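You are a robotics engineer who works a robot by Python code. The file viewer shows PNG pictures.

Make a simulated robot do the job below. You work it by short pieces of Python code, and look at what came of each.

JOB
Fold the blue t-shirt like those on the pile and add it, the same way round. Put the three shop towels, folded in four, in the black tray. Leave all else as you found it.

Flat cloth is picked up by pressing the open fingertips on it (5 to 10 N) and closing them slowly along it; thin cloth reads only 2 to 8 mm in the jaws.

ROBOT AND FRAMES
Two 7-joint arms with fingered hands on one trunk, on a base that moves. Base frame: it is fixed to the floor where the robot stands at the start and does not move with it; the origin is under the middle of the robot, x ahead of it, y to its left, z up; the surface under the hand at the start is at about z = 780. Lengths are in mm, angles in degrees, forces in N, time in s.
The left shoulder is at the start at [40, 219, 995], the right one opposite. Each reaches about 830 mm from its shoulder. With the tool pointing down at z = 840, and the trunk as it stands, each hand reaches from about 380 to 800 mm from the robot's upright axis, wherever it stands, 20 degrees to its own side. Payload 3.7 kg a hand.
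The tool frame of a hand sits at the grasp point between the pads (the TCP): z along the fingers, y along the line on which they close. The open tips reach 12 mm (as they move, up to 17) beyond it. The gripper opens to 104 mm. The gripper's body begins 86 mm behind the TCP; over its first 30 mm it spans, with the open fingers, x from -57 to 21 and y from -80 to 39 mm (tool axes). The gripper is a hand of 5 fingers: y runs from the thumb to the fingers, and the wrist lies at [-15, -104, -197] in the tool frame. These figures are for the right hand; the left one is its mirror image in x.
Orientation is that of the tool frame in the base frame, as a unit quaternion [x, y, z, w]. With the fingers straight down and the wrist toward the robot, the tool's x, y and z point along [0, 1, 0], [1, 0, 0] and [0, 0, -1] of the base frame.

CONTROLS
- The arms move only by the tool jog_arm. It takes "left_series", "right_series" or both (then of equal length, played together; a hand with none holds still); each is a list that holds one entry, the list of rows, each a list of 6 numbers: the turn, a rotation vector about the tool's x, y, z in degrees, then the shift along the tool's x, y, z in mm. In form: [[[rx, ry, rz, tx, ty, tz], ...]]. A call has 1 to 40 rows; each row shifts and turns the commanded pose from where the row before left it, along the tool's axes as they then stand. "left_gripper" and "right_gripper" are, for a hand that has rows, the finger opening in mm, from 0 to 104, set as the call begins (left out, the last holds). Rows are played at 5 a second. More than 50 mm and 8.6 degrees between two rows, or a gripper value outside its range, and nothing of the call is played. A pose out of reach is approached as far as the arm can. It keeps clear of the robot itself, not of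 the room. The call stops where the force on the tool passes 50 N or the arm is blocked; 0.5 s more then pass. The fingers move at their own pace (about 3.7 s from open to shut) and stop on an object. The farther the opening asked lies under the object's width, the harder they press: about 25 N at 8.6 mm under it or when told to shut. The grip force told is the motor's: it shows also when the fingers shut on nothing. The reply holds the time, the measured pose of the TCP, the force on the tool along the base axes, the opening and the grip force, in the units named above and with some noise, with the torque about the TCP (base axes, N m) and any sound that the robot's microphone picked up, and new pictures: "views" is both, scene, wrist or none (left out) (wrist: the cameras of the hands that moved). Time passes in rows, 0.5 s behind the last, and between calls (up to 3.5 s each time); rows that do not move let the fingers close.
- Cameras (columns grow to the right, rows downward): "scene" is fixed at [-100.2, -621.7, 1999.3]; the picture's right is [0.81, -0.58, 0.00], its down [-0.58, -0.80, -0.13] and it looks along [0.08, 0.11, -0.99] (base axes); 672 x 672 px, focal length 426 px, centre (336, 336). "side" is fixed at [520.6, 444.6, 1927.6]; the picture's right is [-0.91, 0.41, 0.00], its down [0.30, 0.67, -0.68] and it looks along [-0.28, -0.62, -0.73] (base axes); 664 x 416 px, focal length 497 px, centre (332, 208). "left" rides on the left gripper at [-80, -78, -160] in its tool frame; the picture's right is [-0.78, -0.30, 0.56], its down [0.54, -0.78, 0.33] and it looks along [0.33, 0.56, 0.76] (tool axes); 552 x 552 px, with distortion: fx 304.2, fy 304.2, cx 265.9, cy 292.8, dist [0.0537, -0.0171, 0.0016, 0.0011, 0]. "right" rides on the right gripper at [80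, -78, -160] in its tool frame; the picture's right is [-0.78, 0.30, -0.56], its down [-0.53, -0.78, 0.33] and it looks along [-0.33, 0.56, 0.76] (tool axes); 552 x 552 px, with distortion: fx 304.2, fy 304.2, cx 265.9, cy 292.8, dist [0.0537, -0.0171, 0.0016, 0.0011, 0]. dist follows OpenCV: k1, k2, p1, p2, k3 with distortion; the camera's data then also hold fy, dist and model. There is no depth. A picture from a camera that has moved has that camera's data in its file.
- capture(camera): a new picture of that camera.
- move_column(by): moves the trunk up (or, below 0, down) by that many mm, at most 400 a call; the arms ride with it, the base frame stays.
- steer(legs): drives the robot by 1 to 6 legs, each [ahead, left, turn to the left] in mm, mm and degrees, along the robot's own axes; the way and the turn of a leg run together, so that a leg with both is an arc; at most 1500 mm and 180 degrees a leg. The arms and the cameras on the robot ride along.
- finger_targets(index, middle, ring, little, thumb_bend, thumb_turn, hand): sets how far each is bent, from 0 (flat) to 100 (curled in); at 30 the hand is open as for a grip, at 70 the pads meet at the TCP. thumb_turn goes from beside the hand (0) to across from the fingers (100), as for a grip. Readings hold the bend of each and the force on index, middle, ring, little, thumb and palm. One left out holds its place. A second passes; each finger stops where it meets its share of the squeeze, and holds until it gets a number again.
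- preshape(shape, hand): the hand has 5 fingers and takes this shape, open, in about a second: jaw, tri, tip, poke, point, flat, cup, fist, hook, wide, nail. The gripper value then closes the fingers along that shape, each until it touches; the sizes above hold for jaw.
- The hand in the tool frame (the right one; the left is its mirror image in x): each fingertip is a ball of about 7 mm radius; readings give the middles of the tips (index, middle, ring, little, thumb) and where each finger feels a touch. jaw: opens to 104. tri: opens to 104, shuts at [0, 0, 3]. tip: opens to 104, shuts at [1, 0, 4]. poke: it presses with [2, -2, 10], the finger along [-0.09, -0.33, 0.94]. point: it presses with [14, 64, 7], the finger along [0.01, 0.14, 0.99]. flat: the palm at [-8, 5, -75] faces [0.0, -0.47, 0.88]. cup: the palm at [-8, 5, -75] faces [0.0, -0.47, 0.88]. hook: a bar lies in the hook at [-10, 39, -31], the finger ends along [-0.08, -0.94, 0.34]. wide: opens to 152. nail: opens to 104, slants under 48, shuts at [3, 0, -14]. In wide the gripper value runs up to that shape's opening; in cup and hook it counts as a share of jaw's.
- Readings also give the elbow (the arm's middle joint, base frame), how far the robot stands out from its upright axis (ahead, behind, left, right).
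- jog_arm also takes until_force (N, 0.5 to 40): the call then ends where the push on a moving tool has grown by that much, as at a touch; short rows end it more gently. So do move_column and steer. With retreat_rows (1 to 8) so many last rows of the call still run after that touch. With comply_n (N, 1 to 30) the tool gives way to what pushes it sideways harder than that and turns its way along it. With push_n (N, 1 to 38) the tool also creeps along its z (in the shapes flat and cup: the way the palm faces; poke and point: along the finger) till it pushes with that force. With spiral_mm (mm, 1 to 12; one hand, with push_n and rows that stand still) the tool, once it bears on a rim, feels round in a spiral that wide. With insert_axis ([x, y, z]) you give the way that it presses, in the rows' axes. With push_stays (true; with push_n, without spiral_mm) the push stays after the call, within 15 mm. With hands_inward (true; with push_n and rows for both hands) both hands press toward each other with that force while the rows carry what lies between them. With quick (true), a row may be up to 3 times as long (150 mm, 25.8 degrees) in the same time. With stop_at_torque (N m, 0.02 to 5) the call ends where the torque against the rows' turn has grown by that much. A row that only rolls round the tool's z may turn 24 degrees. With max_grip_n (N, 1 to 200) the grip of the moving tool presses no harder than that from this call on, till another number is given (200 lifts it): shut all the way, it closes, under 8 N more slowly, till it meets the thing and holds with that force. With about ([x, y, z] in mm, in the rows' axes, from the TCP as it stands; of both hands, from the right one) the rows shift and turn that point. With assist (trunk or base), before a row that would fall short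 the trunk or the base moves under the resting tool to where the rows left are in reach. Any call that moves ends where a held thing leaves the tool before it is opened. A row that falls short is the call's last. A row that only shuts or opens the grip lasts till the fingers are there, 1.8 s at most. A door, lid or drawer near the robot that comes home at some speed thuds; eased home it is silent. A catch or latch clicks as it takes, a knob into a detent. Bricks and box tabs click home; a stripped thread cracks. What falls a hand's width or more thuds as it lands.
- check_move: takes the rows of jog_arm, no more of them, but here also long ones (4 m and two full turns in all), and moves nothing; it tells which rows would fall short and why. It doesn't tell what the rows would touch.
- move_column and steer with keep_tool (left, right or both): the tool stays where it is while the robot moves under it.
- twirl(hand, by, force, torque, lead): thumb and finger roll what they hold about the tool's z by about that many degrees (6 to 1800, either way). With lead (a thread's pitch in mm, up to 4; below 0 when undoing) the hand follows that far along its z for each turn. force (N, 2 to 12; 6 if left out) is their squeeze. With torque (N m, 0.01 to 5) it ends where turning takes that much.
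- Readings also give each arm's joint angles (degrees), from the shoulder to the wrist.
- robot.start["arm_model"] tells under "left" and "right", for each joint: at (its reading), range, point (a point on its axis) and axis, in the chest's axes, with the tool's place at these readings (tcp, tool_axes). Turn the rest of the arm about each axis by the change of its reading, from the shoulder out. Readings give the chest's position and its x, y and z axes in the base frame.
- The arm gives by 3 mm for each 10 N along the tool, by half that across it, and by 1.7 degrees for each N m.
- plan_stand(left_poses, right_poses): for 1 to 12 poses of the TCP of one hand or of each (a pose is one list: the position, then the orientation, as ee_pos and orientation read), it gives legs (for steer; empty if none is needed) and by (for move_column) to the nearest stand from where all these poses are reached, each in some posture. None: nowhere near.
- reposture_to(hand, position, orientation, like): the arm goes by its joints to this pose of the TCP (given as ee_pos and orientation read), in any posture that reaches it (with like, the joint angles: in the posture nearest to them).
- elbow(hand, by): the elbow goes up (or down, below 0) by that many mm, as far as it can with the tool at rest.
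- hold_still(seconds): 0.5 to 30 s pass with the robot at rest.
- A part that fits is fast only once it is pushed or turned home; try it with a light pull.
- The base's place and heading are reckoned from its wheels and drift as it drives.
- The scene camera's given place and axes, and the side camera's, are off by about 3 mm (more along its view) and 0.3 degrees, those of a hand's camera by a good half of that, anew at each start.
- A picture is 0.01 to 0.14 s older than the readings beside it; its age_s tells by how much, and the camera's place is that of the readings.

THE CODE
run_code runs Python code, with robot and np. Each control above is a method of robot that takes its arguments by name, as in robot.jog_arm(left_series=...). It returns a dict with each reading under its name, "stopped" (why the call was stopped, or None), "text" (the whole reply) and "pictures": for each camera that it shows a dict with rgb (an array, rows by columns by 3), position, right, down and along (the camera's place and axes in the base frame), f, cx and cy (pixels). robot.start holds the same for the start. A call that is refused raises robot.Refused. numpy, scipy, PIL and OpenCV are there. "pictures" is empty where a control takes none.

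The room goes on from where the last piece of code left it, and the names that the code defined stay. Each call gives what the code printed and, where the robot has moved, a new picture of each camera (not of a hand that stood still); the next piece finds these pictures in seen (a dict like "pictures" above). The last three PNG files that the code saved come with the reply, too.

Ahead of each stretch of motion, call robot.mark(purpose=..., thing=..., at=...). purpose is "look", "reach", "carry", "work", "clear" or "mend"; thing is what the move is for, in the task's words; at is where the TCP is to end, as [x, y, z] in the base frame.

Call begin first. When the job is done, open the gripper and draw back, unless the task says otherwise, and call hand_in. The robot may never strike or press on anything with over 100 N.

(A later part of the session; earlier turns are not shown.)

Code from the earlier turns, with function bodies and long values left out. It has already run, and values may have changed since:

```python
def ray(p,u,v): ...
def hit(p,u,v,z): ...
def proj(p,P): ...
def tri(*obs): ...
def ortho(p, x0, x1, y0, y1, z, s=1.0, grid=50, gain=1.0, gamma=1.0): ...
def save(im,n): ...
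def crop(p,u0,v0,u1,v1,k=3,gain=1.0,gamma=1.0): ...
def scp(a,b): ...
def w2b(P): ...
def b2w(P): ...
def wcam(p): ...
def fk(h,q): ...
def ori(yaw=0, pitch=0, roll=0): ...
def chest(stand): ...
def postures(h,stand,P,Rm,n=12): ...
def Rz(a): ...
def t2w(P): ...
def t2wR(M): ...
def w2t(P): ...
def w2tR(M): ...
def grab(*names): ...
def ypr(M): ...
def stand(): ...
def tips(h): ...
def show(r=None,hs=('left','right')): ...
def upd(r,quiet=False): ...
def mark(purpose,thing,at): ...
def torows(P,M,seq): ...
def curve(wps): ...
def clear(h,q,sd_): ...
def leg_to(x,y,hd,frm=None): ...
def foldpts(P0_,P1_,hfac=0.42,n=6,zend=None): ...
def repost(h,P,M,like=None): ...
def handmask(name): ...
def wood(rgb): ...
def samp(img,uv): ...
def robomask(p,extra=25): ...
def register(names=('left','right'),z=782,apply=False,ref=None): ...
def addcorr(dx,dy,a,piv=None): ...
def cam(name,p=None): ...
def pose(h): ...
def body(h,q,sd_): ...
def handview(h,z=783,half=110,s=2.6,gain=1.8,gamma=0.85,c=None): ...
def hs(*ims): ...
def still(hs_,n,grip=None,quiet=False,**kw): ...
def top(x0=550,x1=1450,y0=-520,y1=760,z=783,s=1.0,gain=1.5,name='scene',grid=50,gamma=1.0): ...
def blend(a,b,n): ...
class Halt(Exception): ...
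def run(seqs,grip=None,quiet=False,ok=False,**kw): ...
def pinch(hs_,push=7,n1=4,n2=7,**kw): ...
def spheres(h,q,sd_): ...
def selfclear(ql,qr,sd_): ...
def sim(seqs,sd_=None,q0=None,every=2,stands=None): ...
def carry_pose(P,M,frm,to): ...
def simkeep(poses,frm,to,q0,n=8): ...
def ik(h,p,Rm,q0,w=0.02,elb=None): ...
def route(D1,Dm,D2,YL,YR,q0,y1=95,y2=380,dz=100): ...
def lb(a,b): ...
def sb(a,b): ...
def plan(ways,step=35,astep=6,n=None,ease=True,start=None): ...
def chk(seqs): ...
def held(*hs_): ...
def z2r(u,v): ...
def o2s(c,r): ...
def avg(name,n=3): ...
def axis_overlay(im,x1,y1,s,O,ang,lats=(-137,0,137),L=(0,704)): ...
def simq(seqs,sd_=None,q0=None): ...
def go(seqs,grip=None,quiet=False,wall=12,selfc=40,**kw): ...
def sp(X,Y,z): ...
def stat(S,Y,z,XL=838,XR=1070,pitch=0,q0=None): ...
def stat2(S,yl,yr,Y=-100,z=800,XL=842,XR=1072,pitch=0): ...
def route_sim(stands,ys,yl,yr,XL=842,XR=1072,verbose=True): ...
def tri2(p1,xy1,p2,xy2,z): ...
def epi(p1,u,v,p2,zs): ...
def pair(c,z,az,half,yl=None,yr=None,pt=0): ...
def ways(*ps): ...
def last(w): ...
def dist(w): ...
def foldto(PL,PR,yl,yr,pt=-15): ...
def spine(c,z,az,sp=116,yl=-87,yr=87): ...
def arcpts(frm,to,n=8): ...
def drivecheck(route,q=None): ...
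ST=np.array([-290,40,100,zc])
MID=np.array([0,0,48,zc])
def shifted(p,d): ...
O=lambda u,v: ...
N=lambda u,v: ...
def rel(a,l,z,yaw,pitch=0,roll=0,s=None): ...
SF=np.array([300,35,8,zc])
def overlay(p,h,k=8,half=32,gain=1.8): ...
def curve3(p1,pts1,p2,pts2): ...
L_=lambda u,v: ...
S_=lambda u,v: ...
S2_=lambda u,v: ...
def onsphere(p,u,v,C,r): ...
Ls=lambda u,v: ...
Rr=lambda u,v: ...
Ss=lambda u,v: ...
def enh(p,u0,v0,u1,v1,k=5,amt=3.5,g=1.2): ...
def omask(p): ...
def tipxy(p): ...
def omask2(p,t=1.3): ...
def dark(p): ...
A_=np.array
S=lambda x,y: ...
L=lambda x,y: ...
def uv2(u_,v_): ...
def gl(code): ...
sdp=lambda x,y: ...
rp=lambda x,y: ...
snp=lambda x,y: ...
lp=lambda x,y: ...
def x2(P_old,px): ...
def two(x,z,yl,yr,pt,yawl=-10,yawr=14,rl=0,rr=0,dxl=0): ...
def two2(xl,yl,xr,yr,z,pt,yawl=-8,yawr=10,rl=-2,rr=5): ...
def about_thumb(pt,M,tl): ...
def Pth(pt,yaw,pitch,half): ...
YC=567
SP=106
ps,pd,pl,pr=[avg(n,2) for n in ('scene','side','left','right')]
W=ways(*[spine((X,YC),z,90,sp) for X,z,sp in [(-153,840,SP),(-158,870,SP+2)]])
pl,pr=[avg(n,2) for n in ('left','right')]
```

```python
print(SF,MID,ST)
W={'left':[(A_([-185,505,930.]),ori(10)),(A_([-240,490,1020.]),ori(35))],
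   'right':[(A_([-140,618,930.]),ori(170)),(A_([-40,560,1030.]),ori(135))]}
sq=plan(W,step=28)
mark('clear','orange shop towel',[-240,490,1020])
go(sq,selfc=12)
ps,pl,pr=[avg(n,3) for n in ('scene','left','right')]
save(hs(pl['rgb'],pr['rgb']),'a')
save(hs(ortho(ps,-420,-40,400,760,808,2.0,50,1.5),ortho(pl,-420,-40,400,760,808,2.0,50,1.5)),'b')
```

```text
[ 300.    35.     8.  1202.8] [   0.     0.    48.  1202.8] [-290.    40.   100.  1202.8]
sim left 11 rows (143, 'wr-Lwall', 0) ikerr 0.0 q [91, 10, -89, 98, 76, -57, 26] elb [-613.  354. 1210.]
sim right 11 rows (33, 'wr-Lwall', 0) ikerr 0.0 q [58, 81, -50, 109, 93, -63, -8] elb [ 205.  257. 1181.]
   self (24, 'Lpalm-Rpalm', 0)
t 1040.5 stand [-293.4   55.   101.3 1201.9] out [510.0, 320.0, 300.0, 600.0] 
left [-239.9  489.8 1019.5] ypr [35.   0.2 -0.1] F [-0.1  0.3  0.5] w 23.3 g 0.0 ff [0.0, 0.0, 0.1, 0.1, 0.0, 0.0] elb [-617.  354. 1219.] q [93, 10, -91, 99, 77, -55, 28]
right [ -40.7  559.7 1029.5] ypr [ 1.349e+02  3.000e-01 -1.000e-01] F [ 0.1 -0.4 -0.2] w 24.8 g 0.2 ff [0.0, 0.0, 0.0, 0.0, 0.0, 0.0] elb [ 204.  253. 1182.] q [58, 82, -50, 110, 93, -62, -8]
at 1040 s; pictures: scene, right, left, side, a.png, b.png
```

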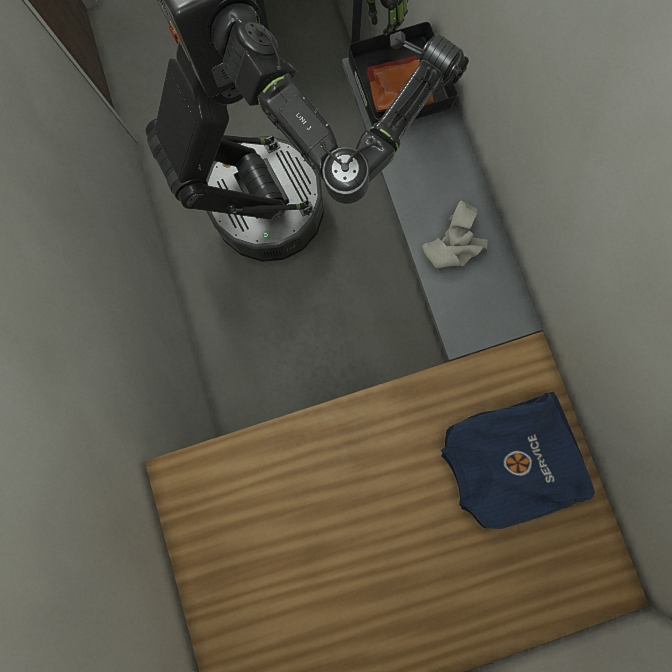

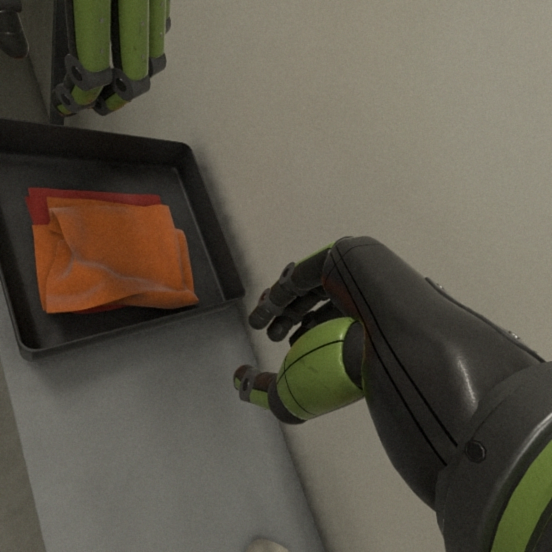

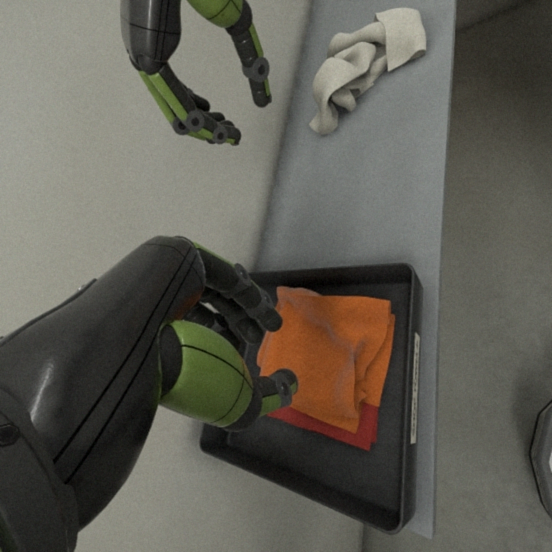

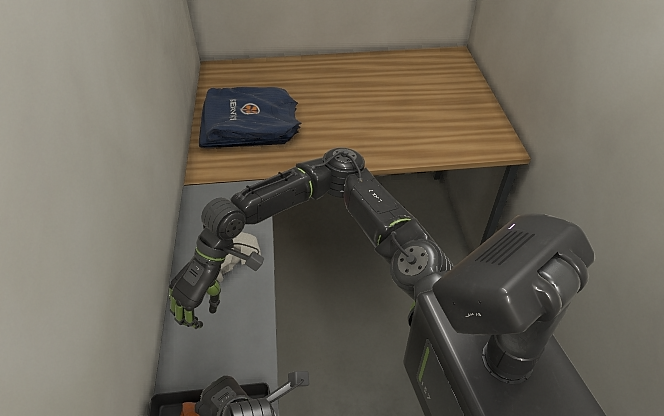

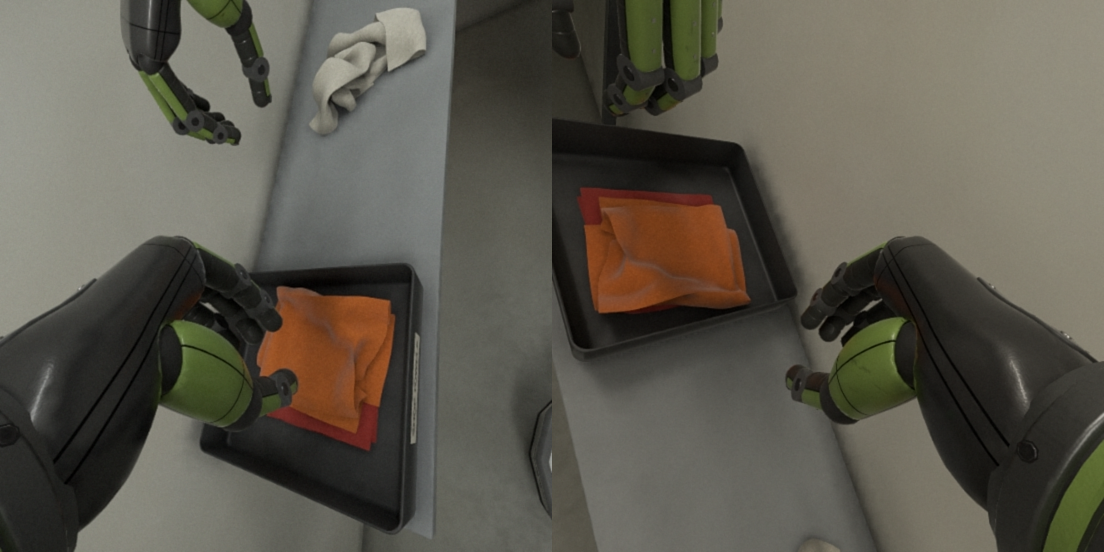

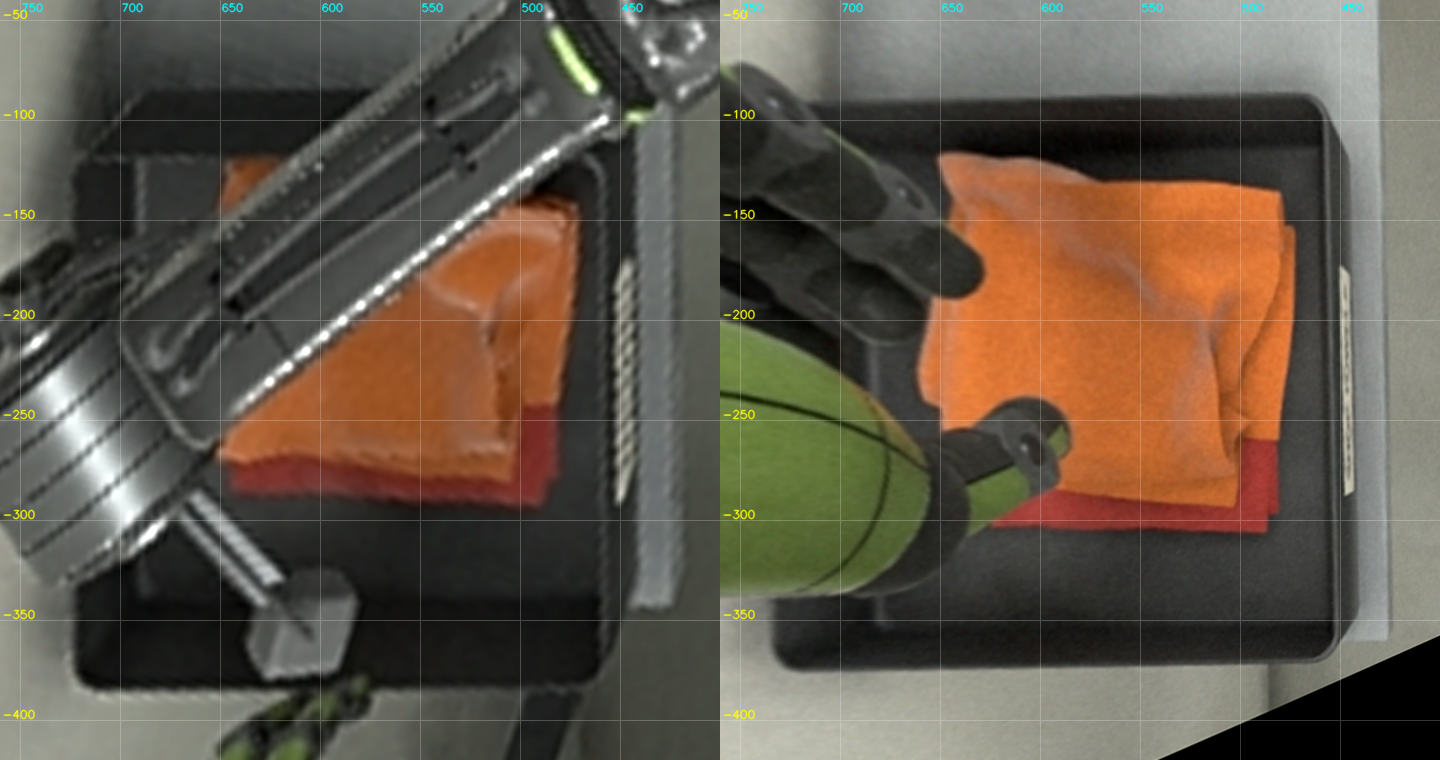

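```python
pr=avg('right',5);pl=avg('left',5)
save(hs(crop(pr,10,170,230,340,4,1.7),crop(pl,240,270,420,460,4,1.5)),'a')
save(hs(ortho(pr,-340,-90,440,700,810,3.0,50,1.7),ortho(pl,-340,-90,440,700,810,3.0,50,1.5)),'b')
```

```text
at 1040 s; pictures: a.png, b.png
```

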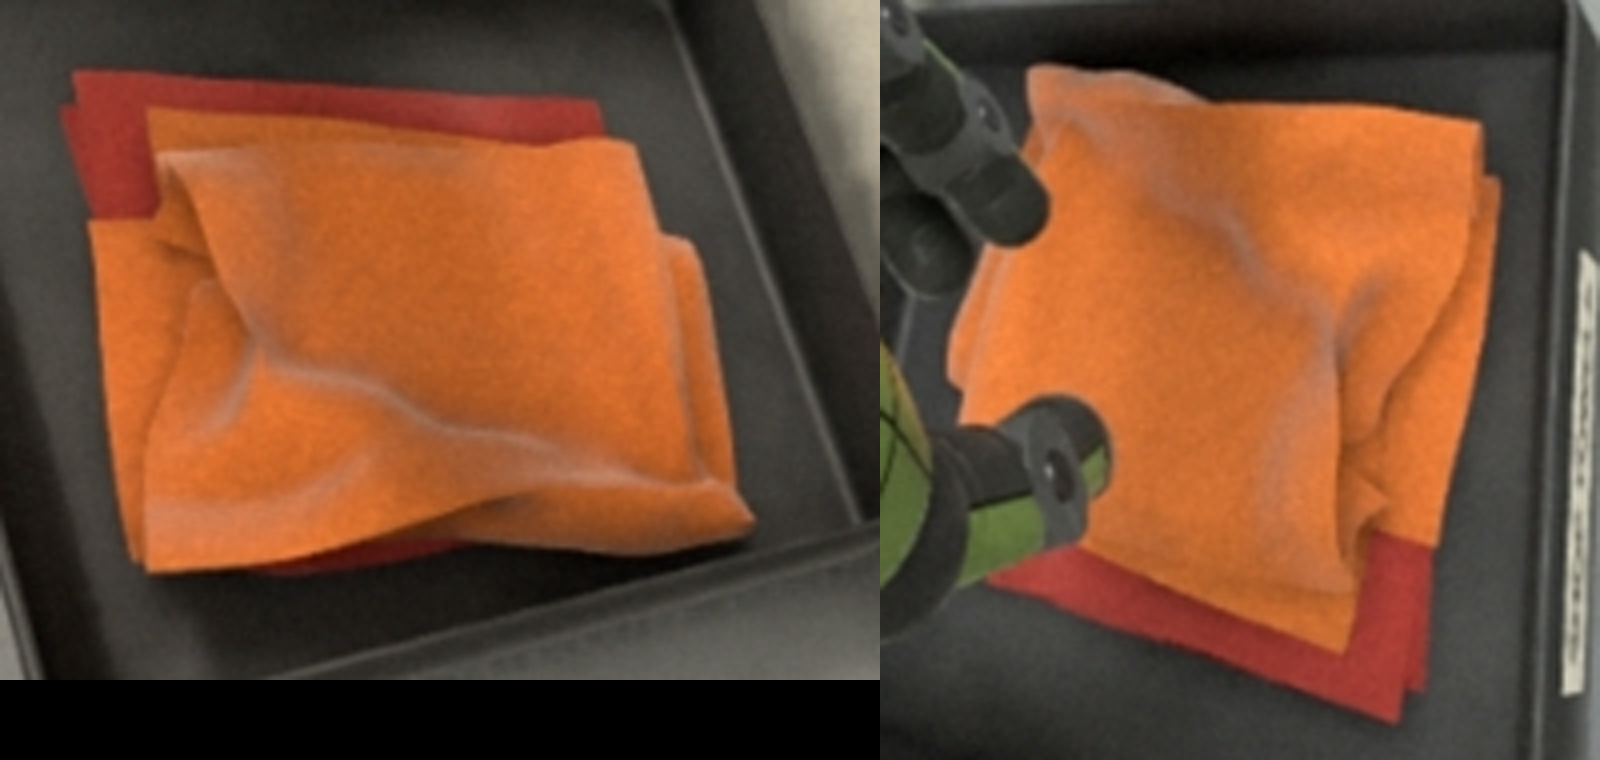

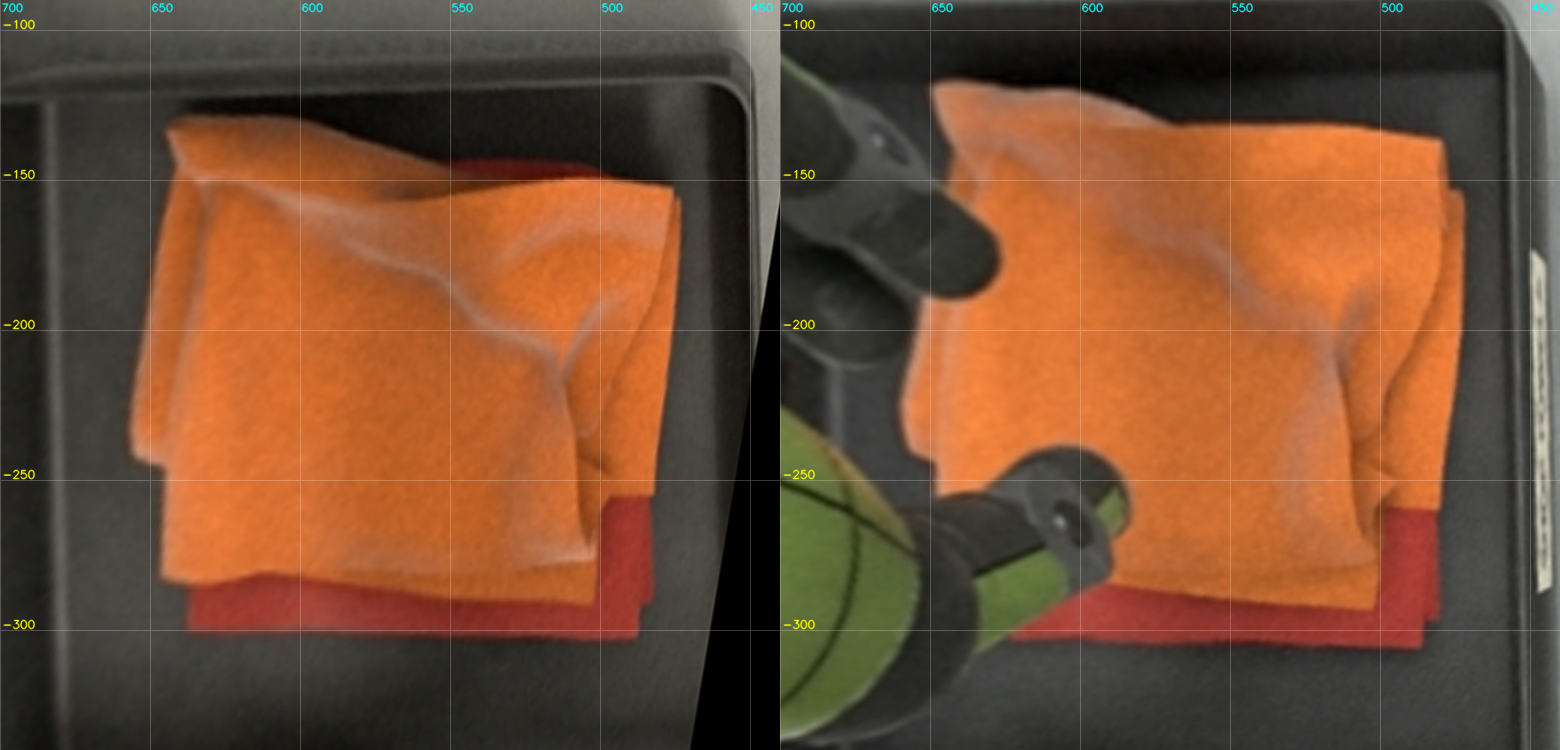

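```python
def R_(x,y): return (pr,10+(x+.5)/4-.5,170+(y+.5)/4-.5)
def L_(x,y): return (pl,240+(x-880+.5)/4-.5,270+(y+.5)/4-.5)
pts={'red corner':((73,71),(1398,723)),'red corner low':((61,108),(1424,690)),'3rd corner':((146,108),(1343,652)),'low corner':((89,221),(1436,547)),'spine open top':((147,573),(1481,123)),
'spine open low':((133,560),(1500,178)),'spine closed':((755,520),(1030,68)),'apex':((262,352),(1335,325)),'low end closed':((690,240),(950,375)),'top tip':((158,155),(1350,587))}
for k,(a,b) in pts.items():
    print(k,tri(R_(*a),L_(*b)))
```

```text
red corner (array([-306.7,  488.2,  803.4]), [0.3, 0.3])
red corner low (array([-297.3,  483.5,  798.9]), [0.4, 0.4])
3rd corner (array([-292.9,  502.9,  807.5]), [0.2, 0.2])
low corner (array([-260. ,  483.1,  800.6]), [0.2, 0.2])
spine open top (array([-145.1,  473.1,  834.5]), [0.6, 0.6])
spine open low (array([-155.1,  472.3,  813.6]), [0.9, 0.9])
spine closed (array([-127.4,  631.7,  833.5]), [0.5, 0.5])
apex (array([-205.4,  510.8,  824. ]), [0.4, 0.4])
low end closed (array([-239.5,  652.1,  815.3]), [0.4, 0.4])
top tip (array([-275.7,  502.1,  810.1]), [0.1, 0.1])
at 1040 s; pictures: none, as the robot has not moved
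```

```python
mark('mend','orange shop towel',[-150,564,826])
W={'left':[(A_([-185,505,935.]),ori(10)),(A_([-153,512,868.]),ori(3,4))],
   'right':[(A_([-125,612,935.]),ori(170)),(A_([-149,617,868.]),ori(177))]}
go(plan(W,step=28),grip={'left':28,'right':38},selfc=12)
pl,pr=[avg(n,3) for n in ('left','right')]
save(hs(crop(pl,170,240,450,552,3,1.4),crop(pr,60,200,380,480,3,1.7)),'a')
save(hs(handview('left',830,100,3.5,1.4,c=[-170,560]),handview('right',830,100,3.5,1.7,c=[-170,560])),'b')
```

```text
sim left 11 rows (141, 'wr-Lwall', 10) ikerr 0.0 q [70, -9, -89, 60, 96, -49, -39] elb [-507.  350. 1097.]
sim right 11 rows (35, 'wr-Lwall', 10) ikerr 0.0 q [55, 47, -57, 74, 99, -69, -62] elb [  92.  368. 1081.]
   self (20, 'Lpalm-Rpalm', 10)
t 1043.6 stand [-293.4   55.   101.2 1201.1] out [590.0, 320.0, 280.0, 520.0] 
left [-153.7  512.4  867.9] ypr [ 3.   3.9 -0.1] F [0.  0.  0.1] w 26.3 g 0.0 ff [0.1, 0.0, 0.1, 0.0, 0.1, 0.0] elb [-514.  353. 1100.] q [71, -8, -90, 62, 96, -48, -38]
right [-148.2  615.9  867.9] ypr [177.2  -0.3   0.2] F [ 0.4 -0.7 -0.4] w 37.7 g 0.1 ff [0.1, 0.0, 0.1, 0.0, 0.0, 0.0] elb [  93.  366. 1083.] q [55, 48, -58, 75, 99, -69, -62]
at 1044 s; pictures: scene, right, left, side, a.png, b.png
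```

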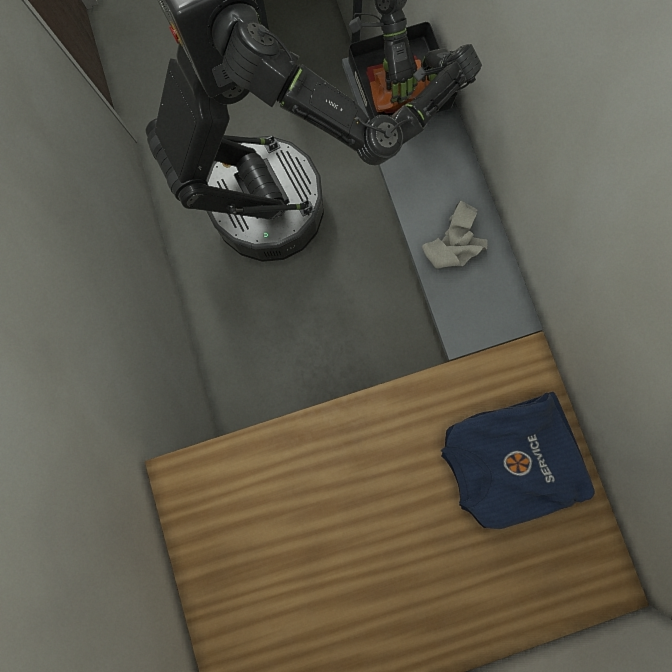

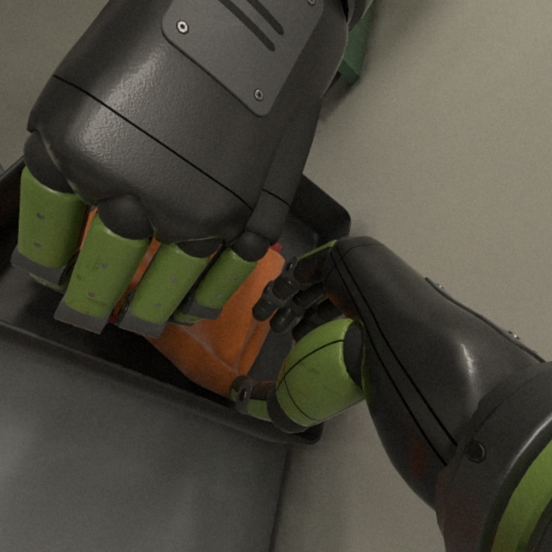

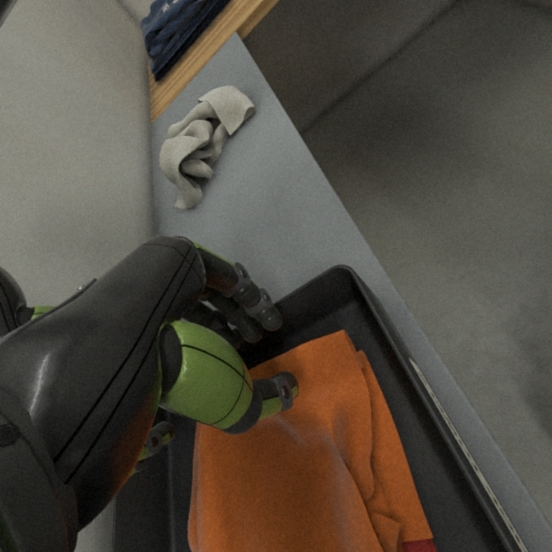

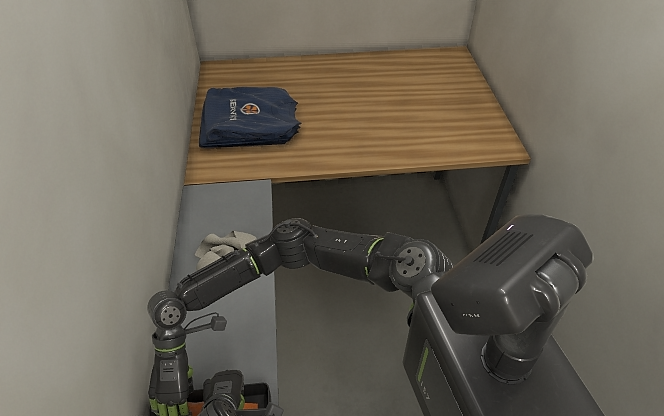

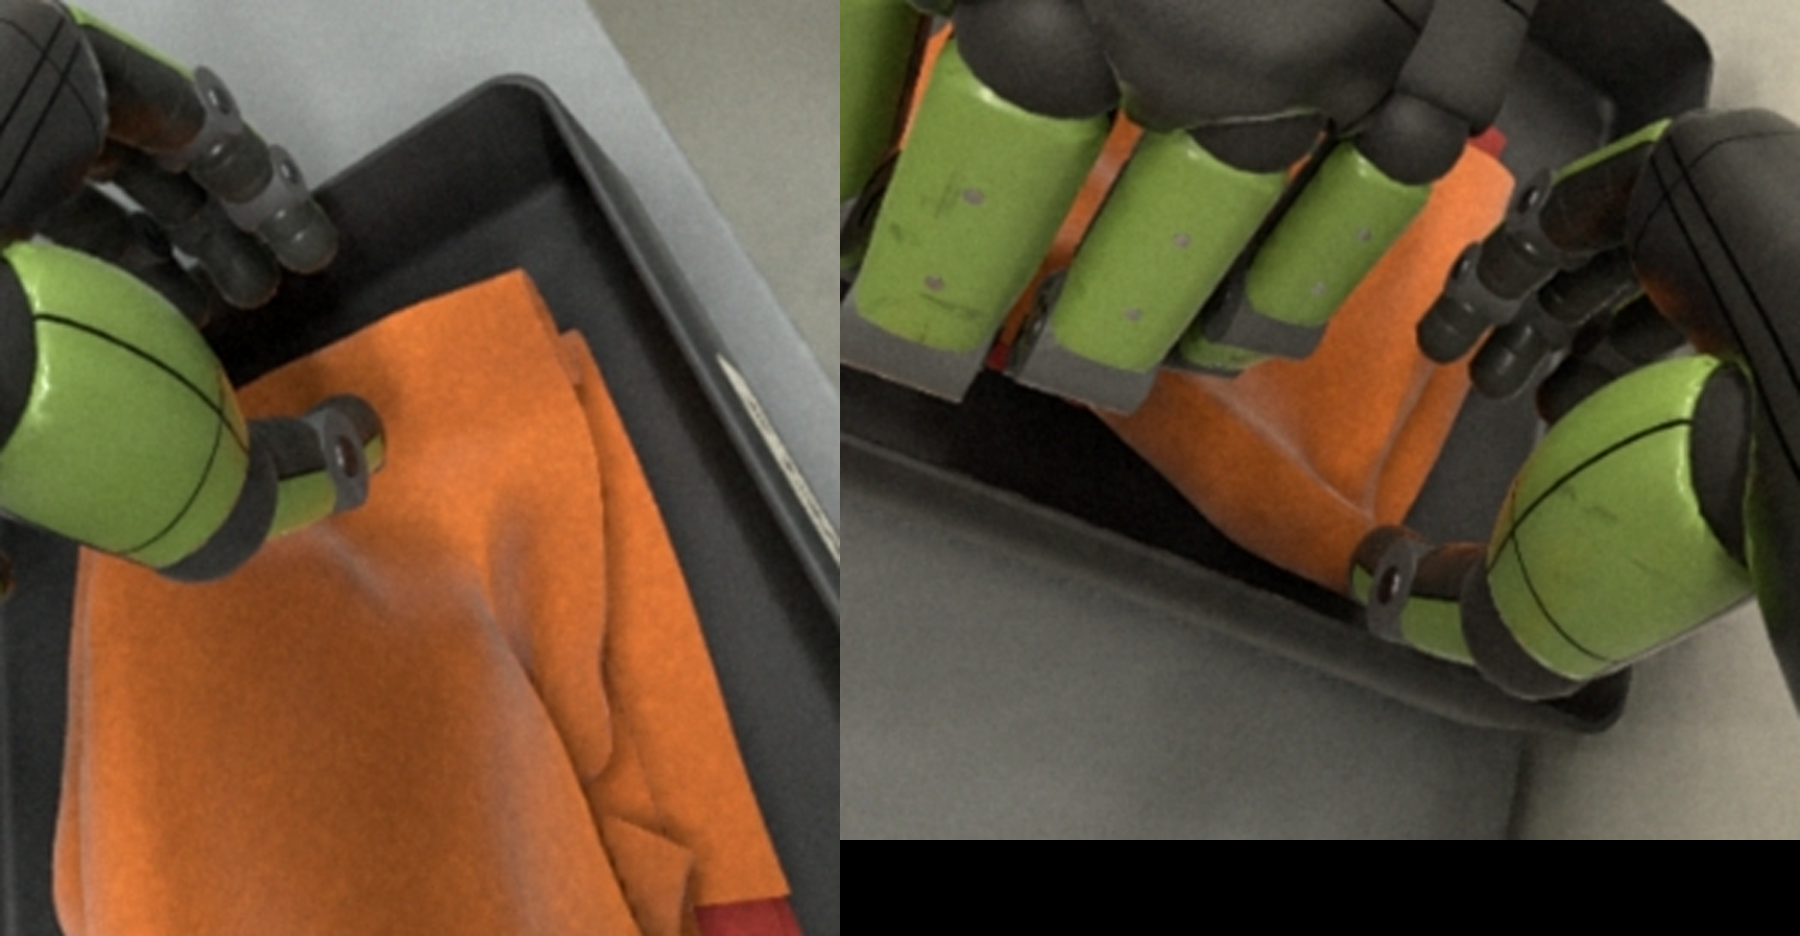

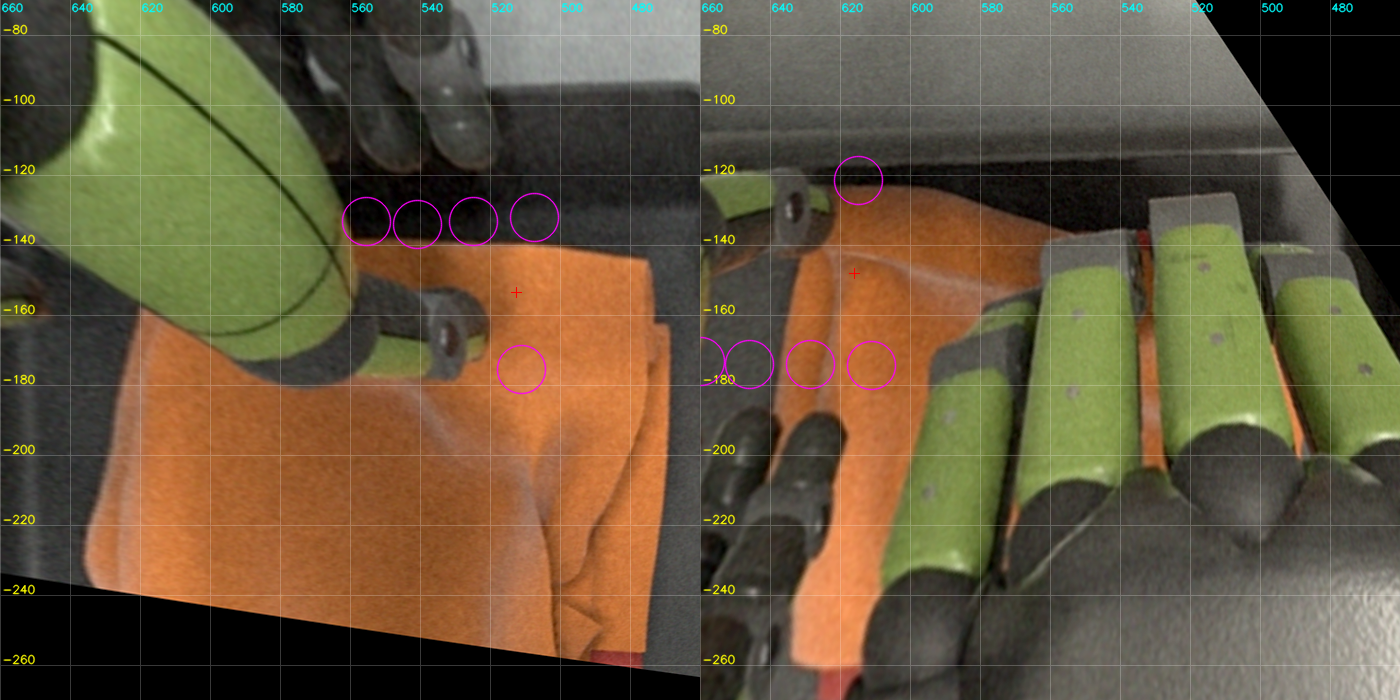

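```python
W={'left':[(A_([-153,510,826.]),ori(3,4))],'right':[(A_([-148,611,822.]),ori(177))]}
r=go(plan(W,step=8),selfc=12,until_force=4,ok=True)
pl,pr=[avg(n,3) for n in ('left','right')]
save(hs(crop(pl,170,240,450,552,3,1.4),crop(pr,60,200,380,480,3,1.7)),'a')
```

```text
sim left 8 rows (99, 'palm-shelf', 7) ikerr 0.0 q [65, -10, -90, 55, 95, -47, -44] elb [-498.  341. 1073.]
sim right 8 rows (36, 'wr-Lwall', 0) ikerr 0.0 q [51, 46, -58, 71, 99, -65, -67] elb [  87.  362. 1064.]
   self (17, 'Lpalm-Rpalm', 6)
  > right_touch: [-, -, -, -, [-1.4, -36.4, -4.6]]
  > stopped in row 7 (right hand): the force on the tool changed by as much as was asked; the commanded pose now lies on the row's line, as far along as the tool got
t 1046.0 stand [-293.4   55.   101.3 1201.2] out [590.0, 320.0, 280.0, 520.0] STOPPED: stopped in row 7 (right hand): the force on the tool changed by as much as was asked; the commanded pose now lies on the row's line, as far along as the tool got
left [-154.3  510.5  836.2] ypr [ 3.1  3.9 -0.1] F [-0.2  0.2  0.1] w 26.3 g 0.0 ff [0.0, 0.1, 0.0, 0.1, 0.0, 0.0] elb [-507.  346. 1081.] q [67, -9, -90, 58, 95, -47, -41]
right [-150.3  612.1  833.9] ypr [176.9  -0.    0.2] F [-2.9 -0.6  0.3] w 37.4 g 0.0 ff [0.0, 0.0, 0.0, 0.0, 3.4, 0.1] elb [  89.  362. 1068.] q [52, 47, -58, 73, 98, -66, -65]
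at 1046 s; pictures: scene, right, left, side, a.png
```

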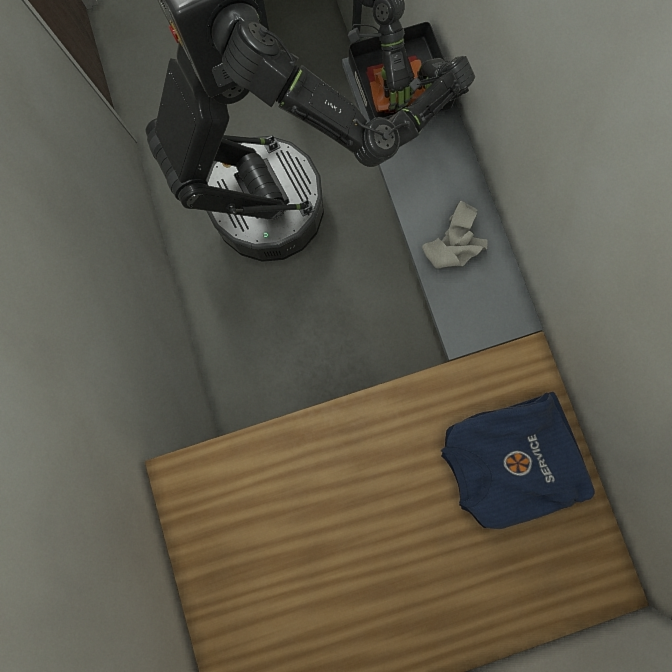

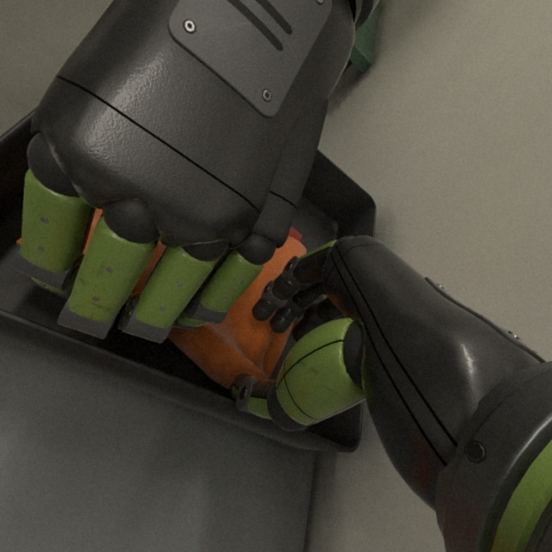

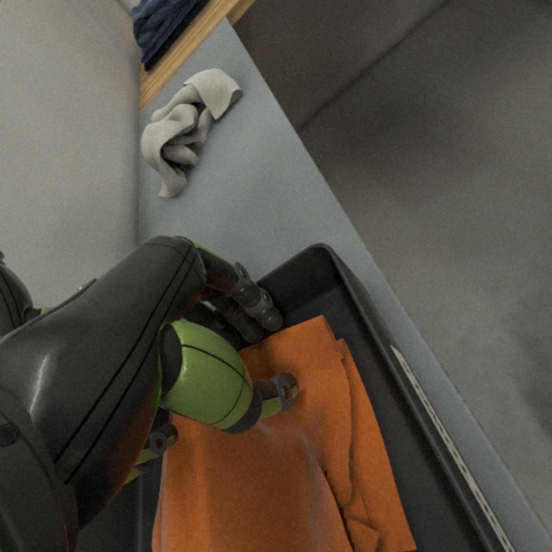

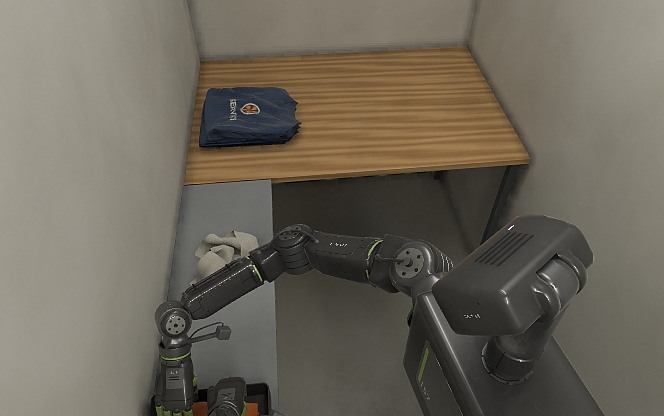

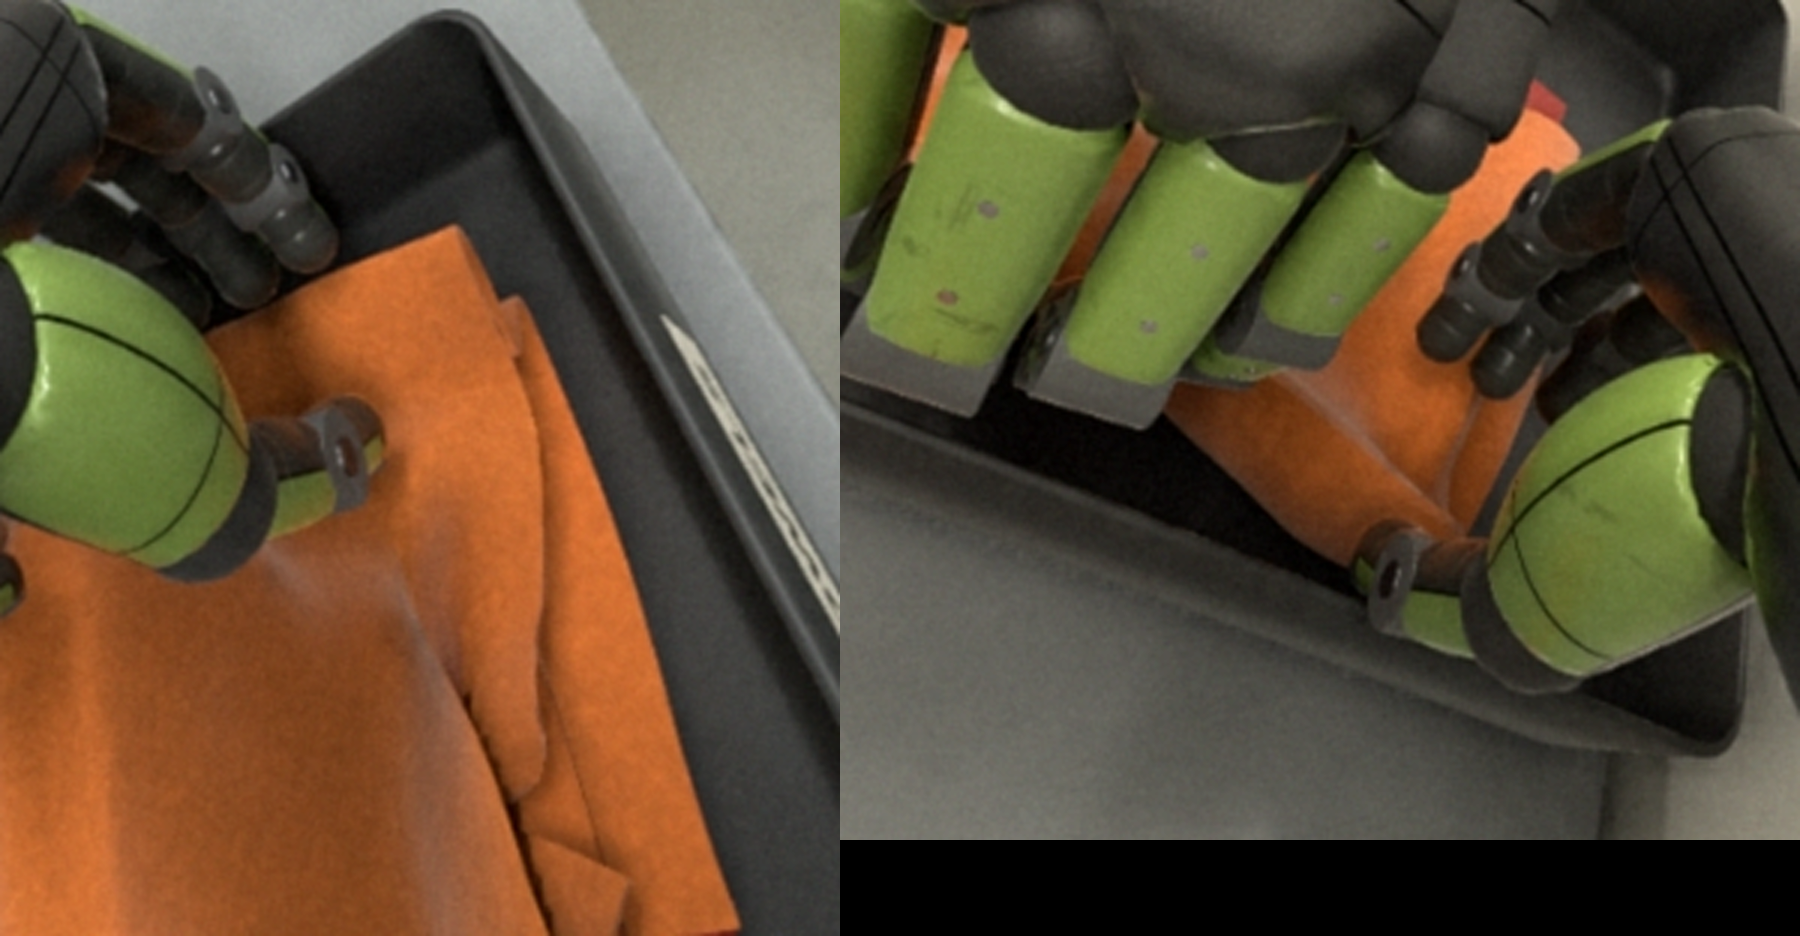

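```python
W={'left':[(A_([-156,510,827.]),ori(3,6))],'right':[(A_([-153,611,822.]),ori(177))]}
r=go(plan(W,step=6),grip={'right':32},selfc=12,until_force=4,ok=True)
pl,pr=[avg(n,3) for n in ('left','right')]
save(hs(crop(pl,170,240,450,552,3,1.4),crop(pr,60,200,380,480,3,1.7)),'a')
```

```text
sim left 4 rows (99, 'palm-shelf', 3) ikerr 0.0 q [65, -9, -90, 57, 96, -45, -45] elb [-507.  340. 1070.]
sim right 4 rows (40, 'wr-Lwall', 0) ikerr 0.0 q [51, 45, -58, 71, 98, -65, -66] elb [  85.  363. 1062.]
   self (17, 'Lpalm-Rpalm', 0)
  > right_touch: [-, -, -, -, [-0.9, -41.2, -13.6]]
  > stopped in row 4 (right hand): the force on the tool changed by as much as was asked; the commanded pose now lies on the row's line, as far along as the tool got
t 1047.6 stand [-293.4   55.   101.3 1201.2] out [590.0, 320.0, 280.0, 510.0] STOPPED: stopped in row 4 (right hand): the force on the tool changed by as much as was asked; the commanded pose now lies on the row's line, as far along as the tool got
left [-155.6  510.3  828.1] ypr [3.  5.7 0.2] F [0.1 0.  0.6] w 26.3 g 0.1 ff [0.0, 0.1, 0.0, 0.0, 0.0, 0.0] elb [-512.  341. 1071.] q [65, -8, -90, 58, 95, -45, -43]
right [-152.6  611.8  823.9] ypr [ 1.769e+02 -1.000e-01 -2.000e-01] F [-2.7 -0.1 -0.2] w 31.1 g 0.1 ff [0.1, 0.1, 0.2, 0.1, 3.0, 0.1] elb [  86.  361. 1063.] q [51, 46, -58, 72, 98, -65, -65]
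at 1048 s; pictures: scene, right, left, side, a.png
```

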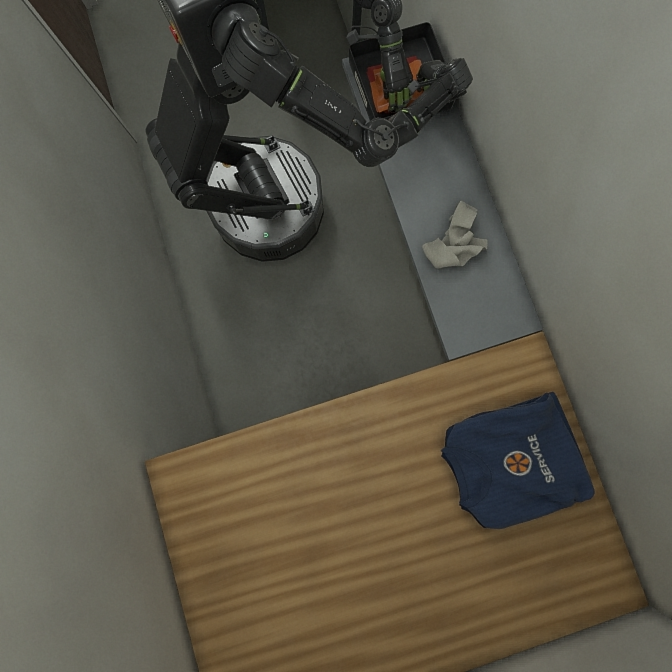

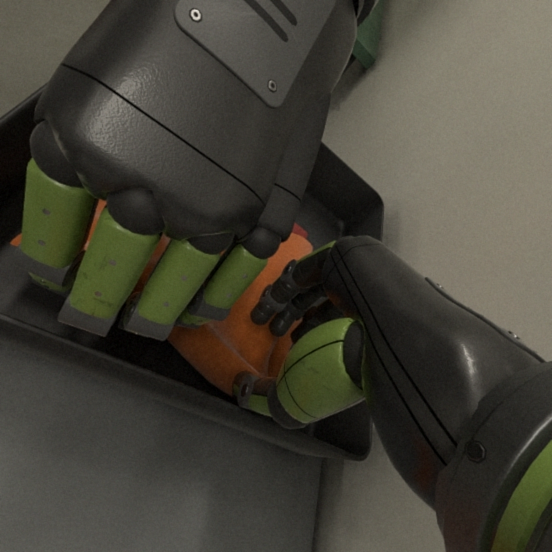

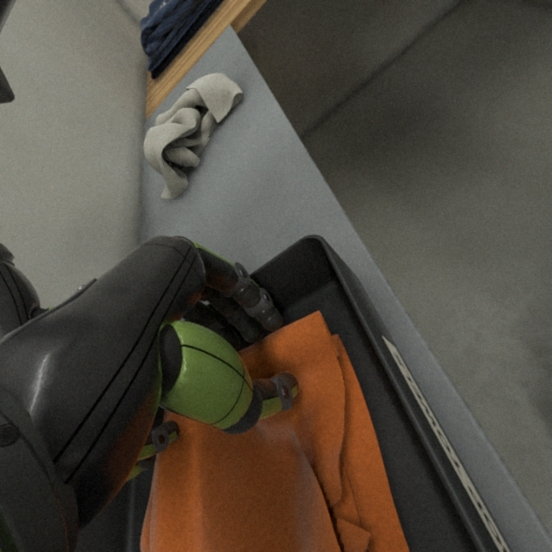

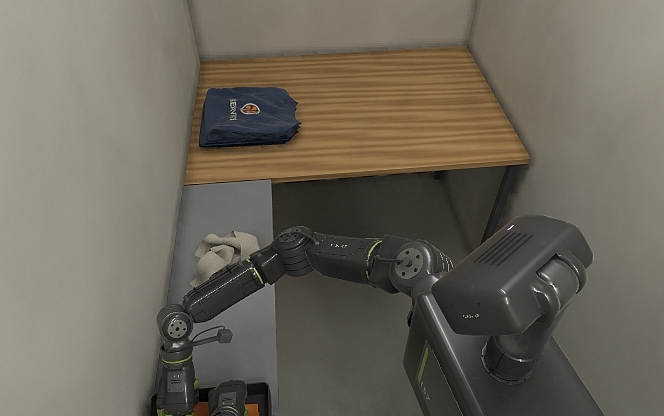

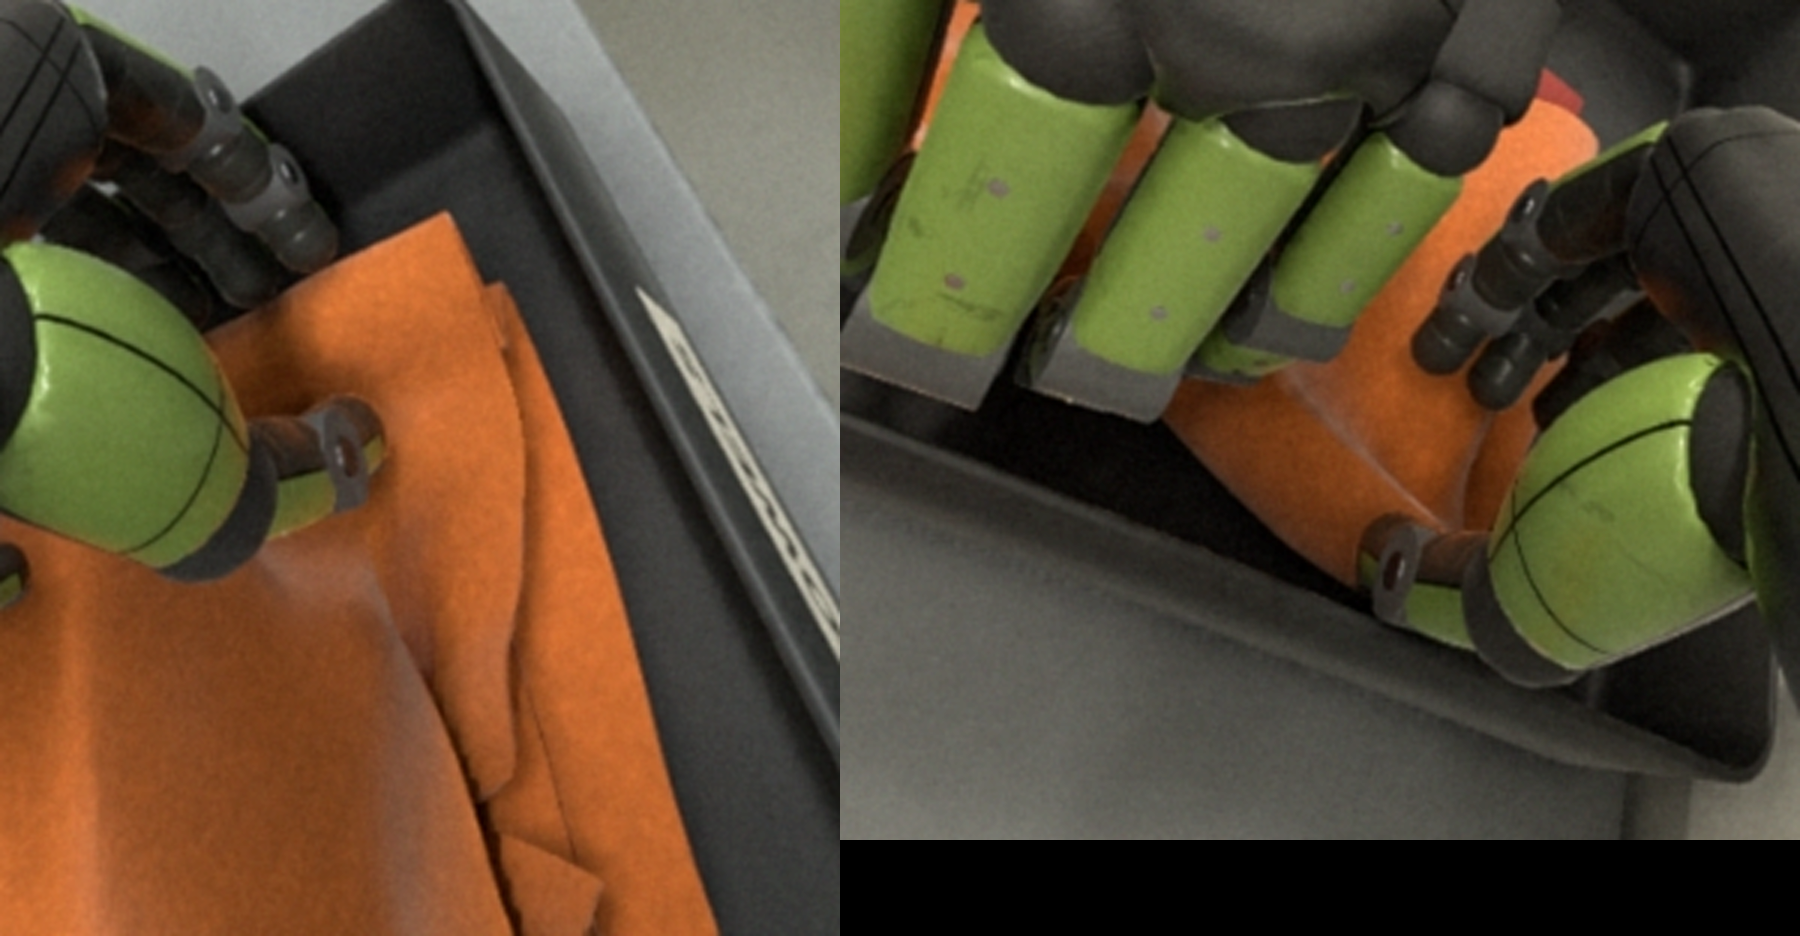

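```python
W={'left':[(A_([-156,510,824.]),ori(3,5))],'right':[(A_([-154,611.5,820.]),ori(177))]}
sq=plan(W,n=4)
for h in sq: sq[h]=[pose(h)]+sq[h]+[sq[h][-1]]*3
r=run(sq,grip={'left':0,'right':0},ok=True)
pl,pr=[avg(n,3) for n in ('left','right')]
save(hs(crop(pl,170,240,450,552,3,1.4),crop(pr,60,200,380,480,3,1.7)),'a')
```

```text
t 1050.7 stand [-293.4   55.   101.2 1201.1] out [590.0, 320.0, 280.0, 510.0] 
left [-155.8  509.5  824.4] ypr [ 3.1  5.  -0.3] F [0.2 0.2 0.6] w 0.0 g 25.3 ff [0.0, 0.1, 0.0, 0.0, 0.0, 0.0] elb [-509.  341. 1071.] q [65, -9, -90, 58, 95, -46, -43]
right [-152.   611.7  820. ] ypr [ 1.769e+02 -1.000e-01 -2.000e-01] F [ 0.3 -0.9 -0.7] w 0.0 g 24.5 ff [0.0, 0.0, 0.0, 0.0, 0.0, 0.0] elb [  85.  361. 1062.] q [50, 46, -58, 72, 98, -65, -66]
at 1051 s; pictures: scene, right, left, side, a.png
```

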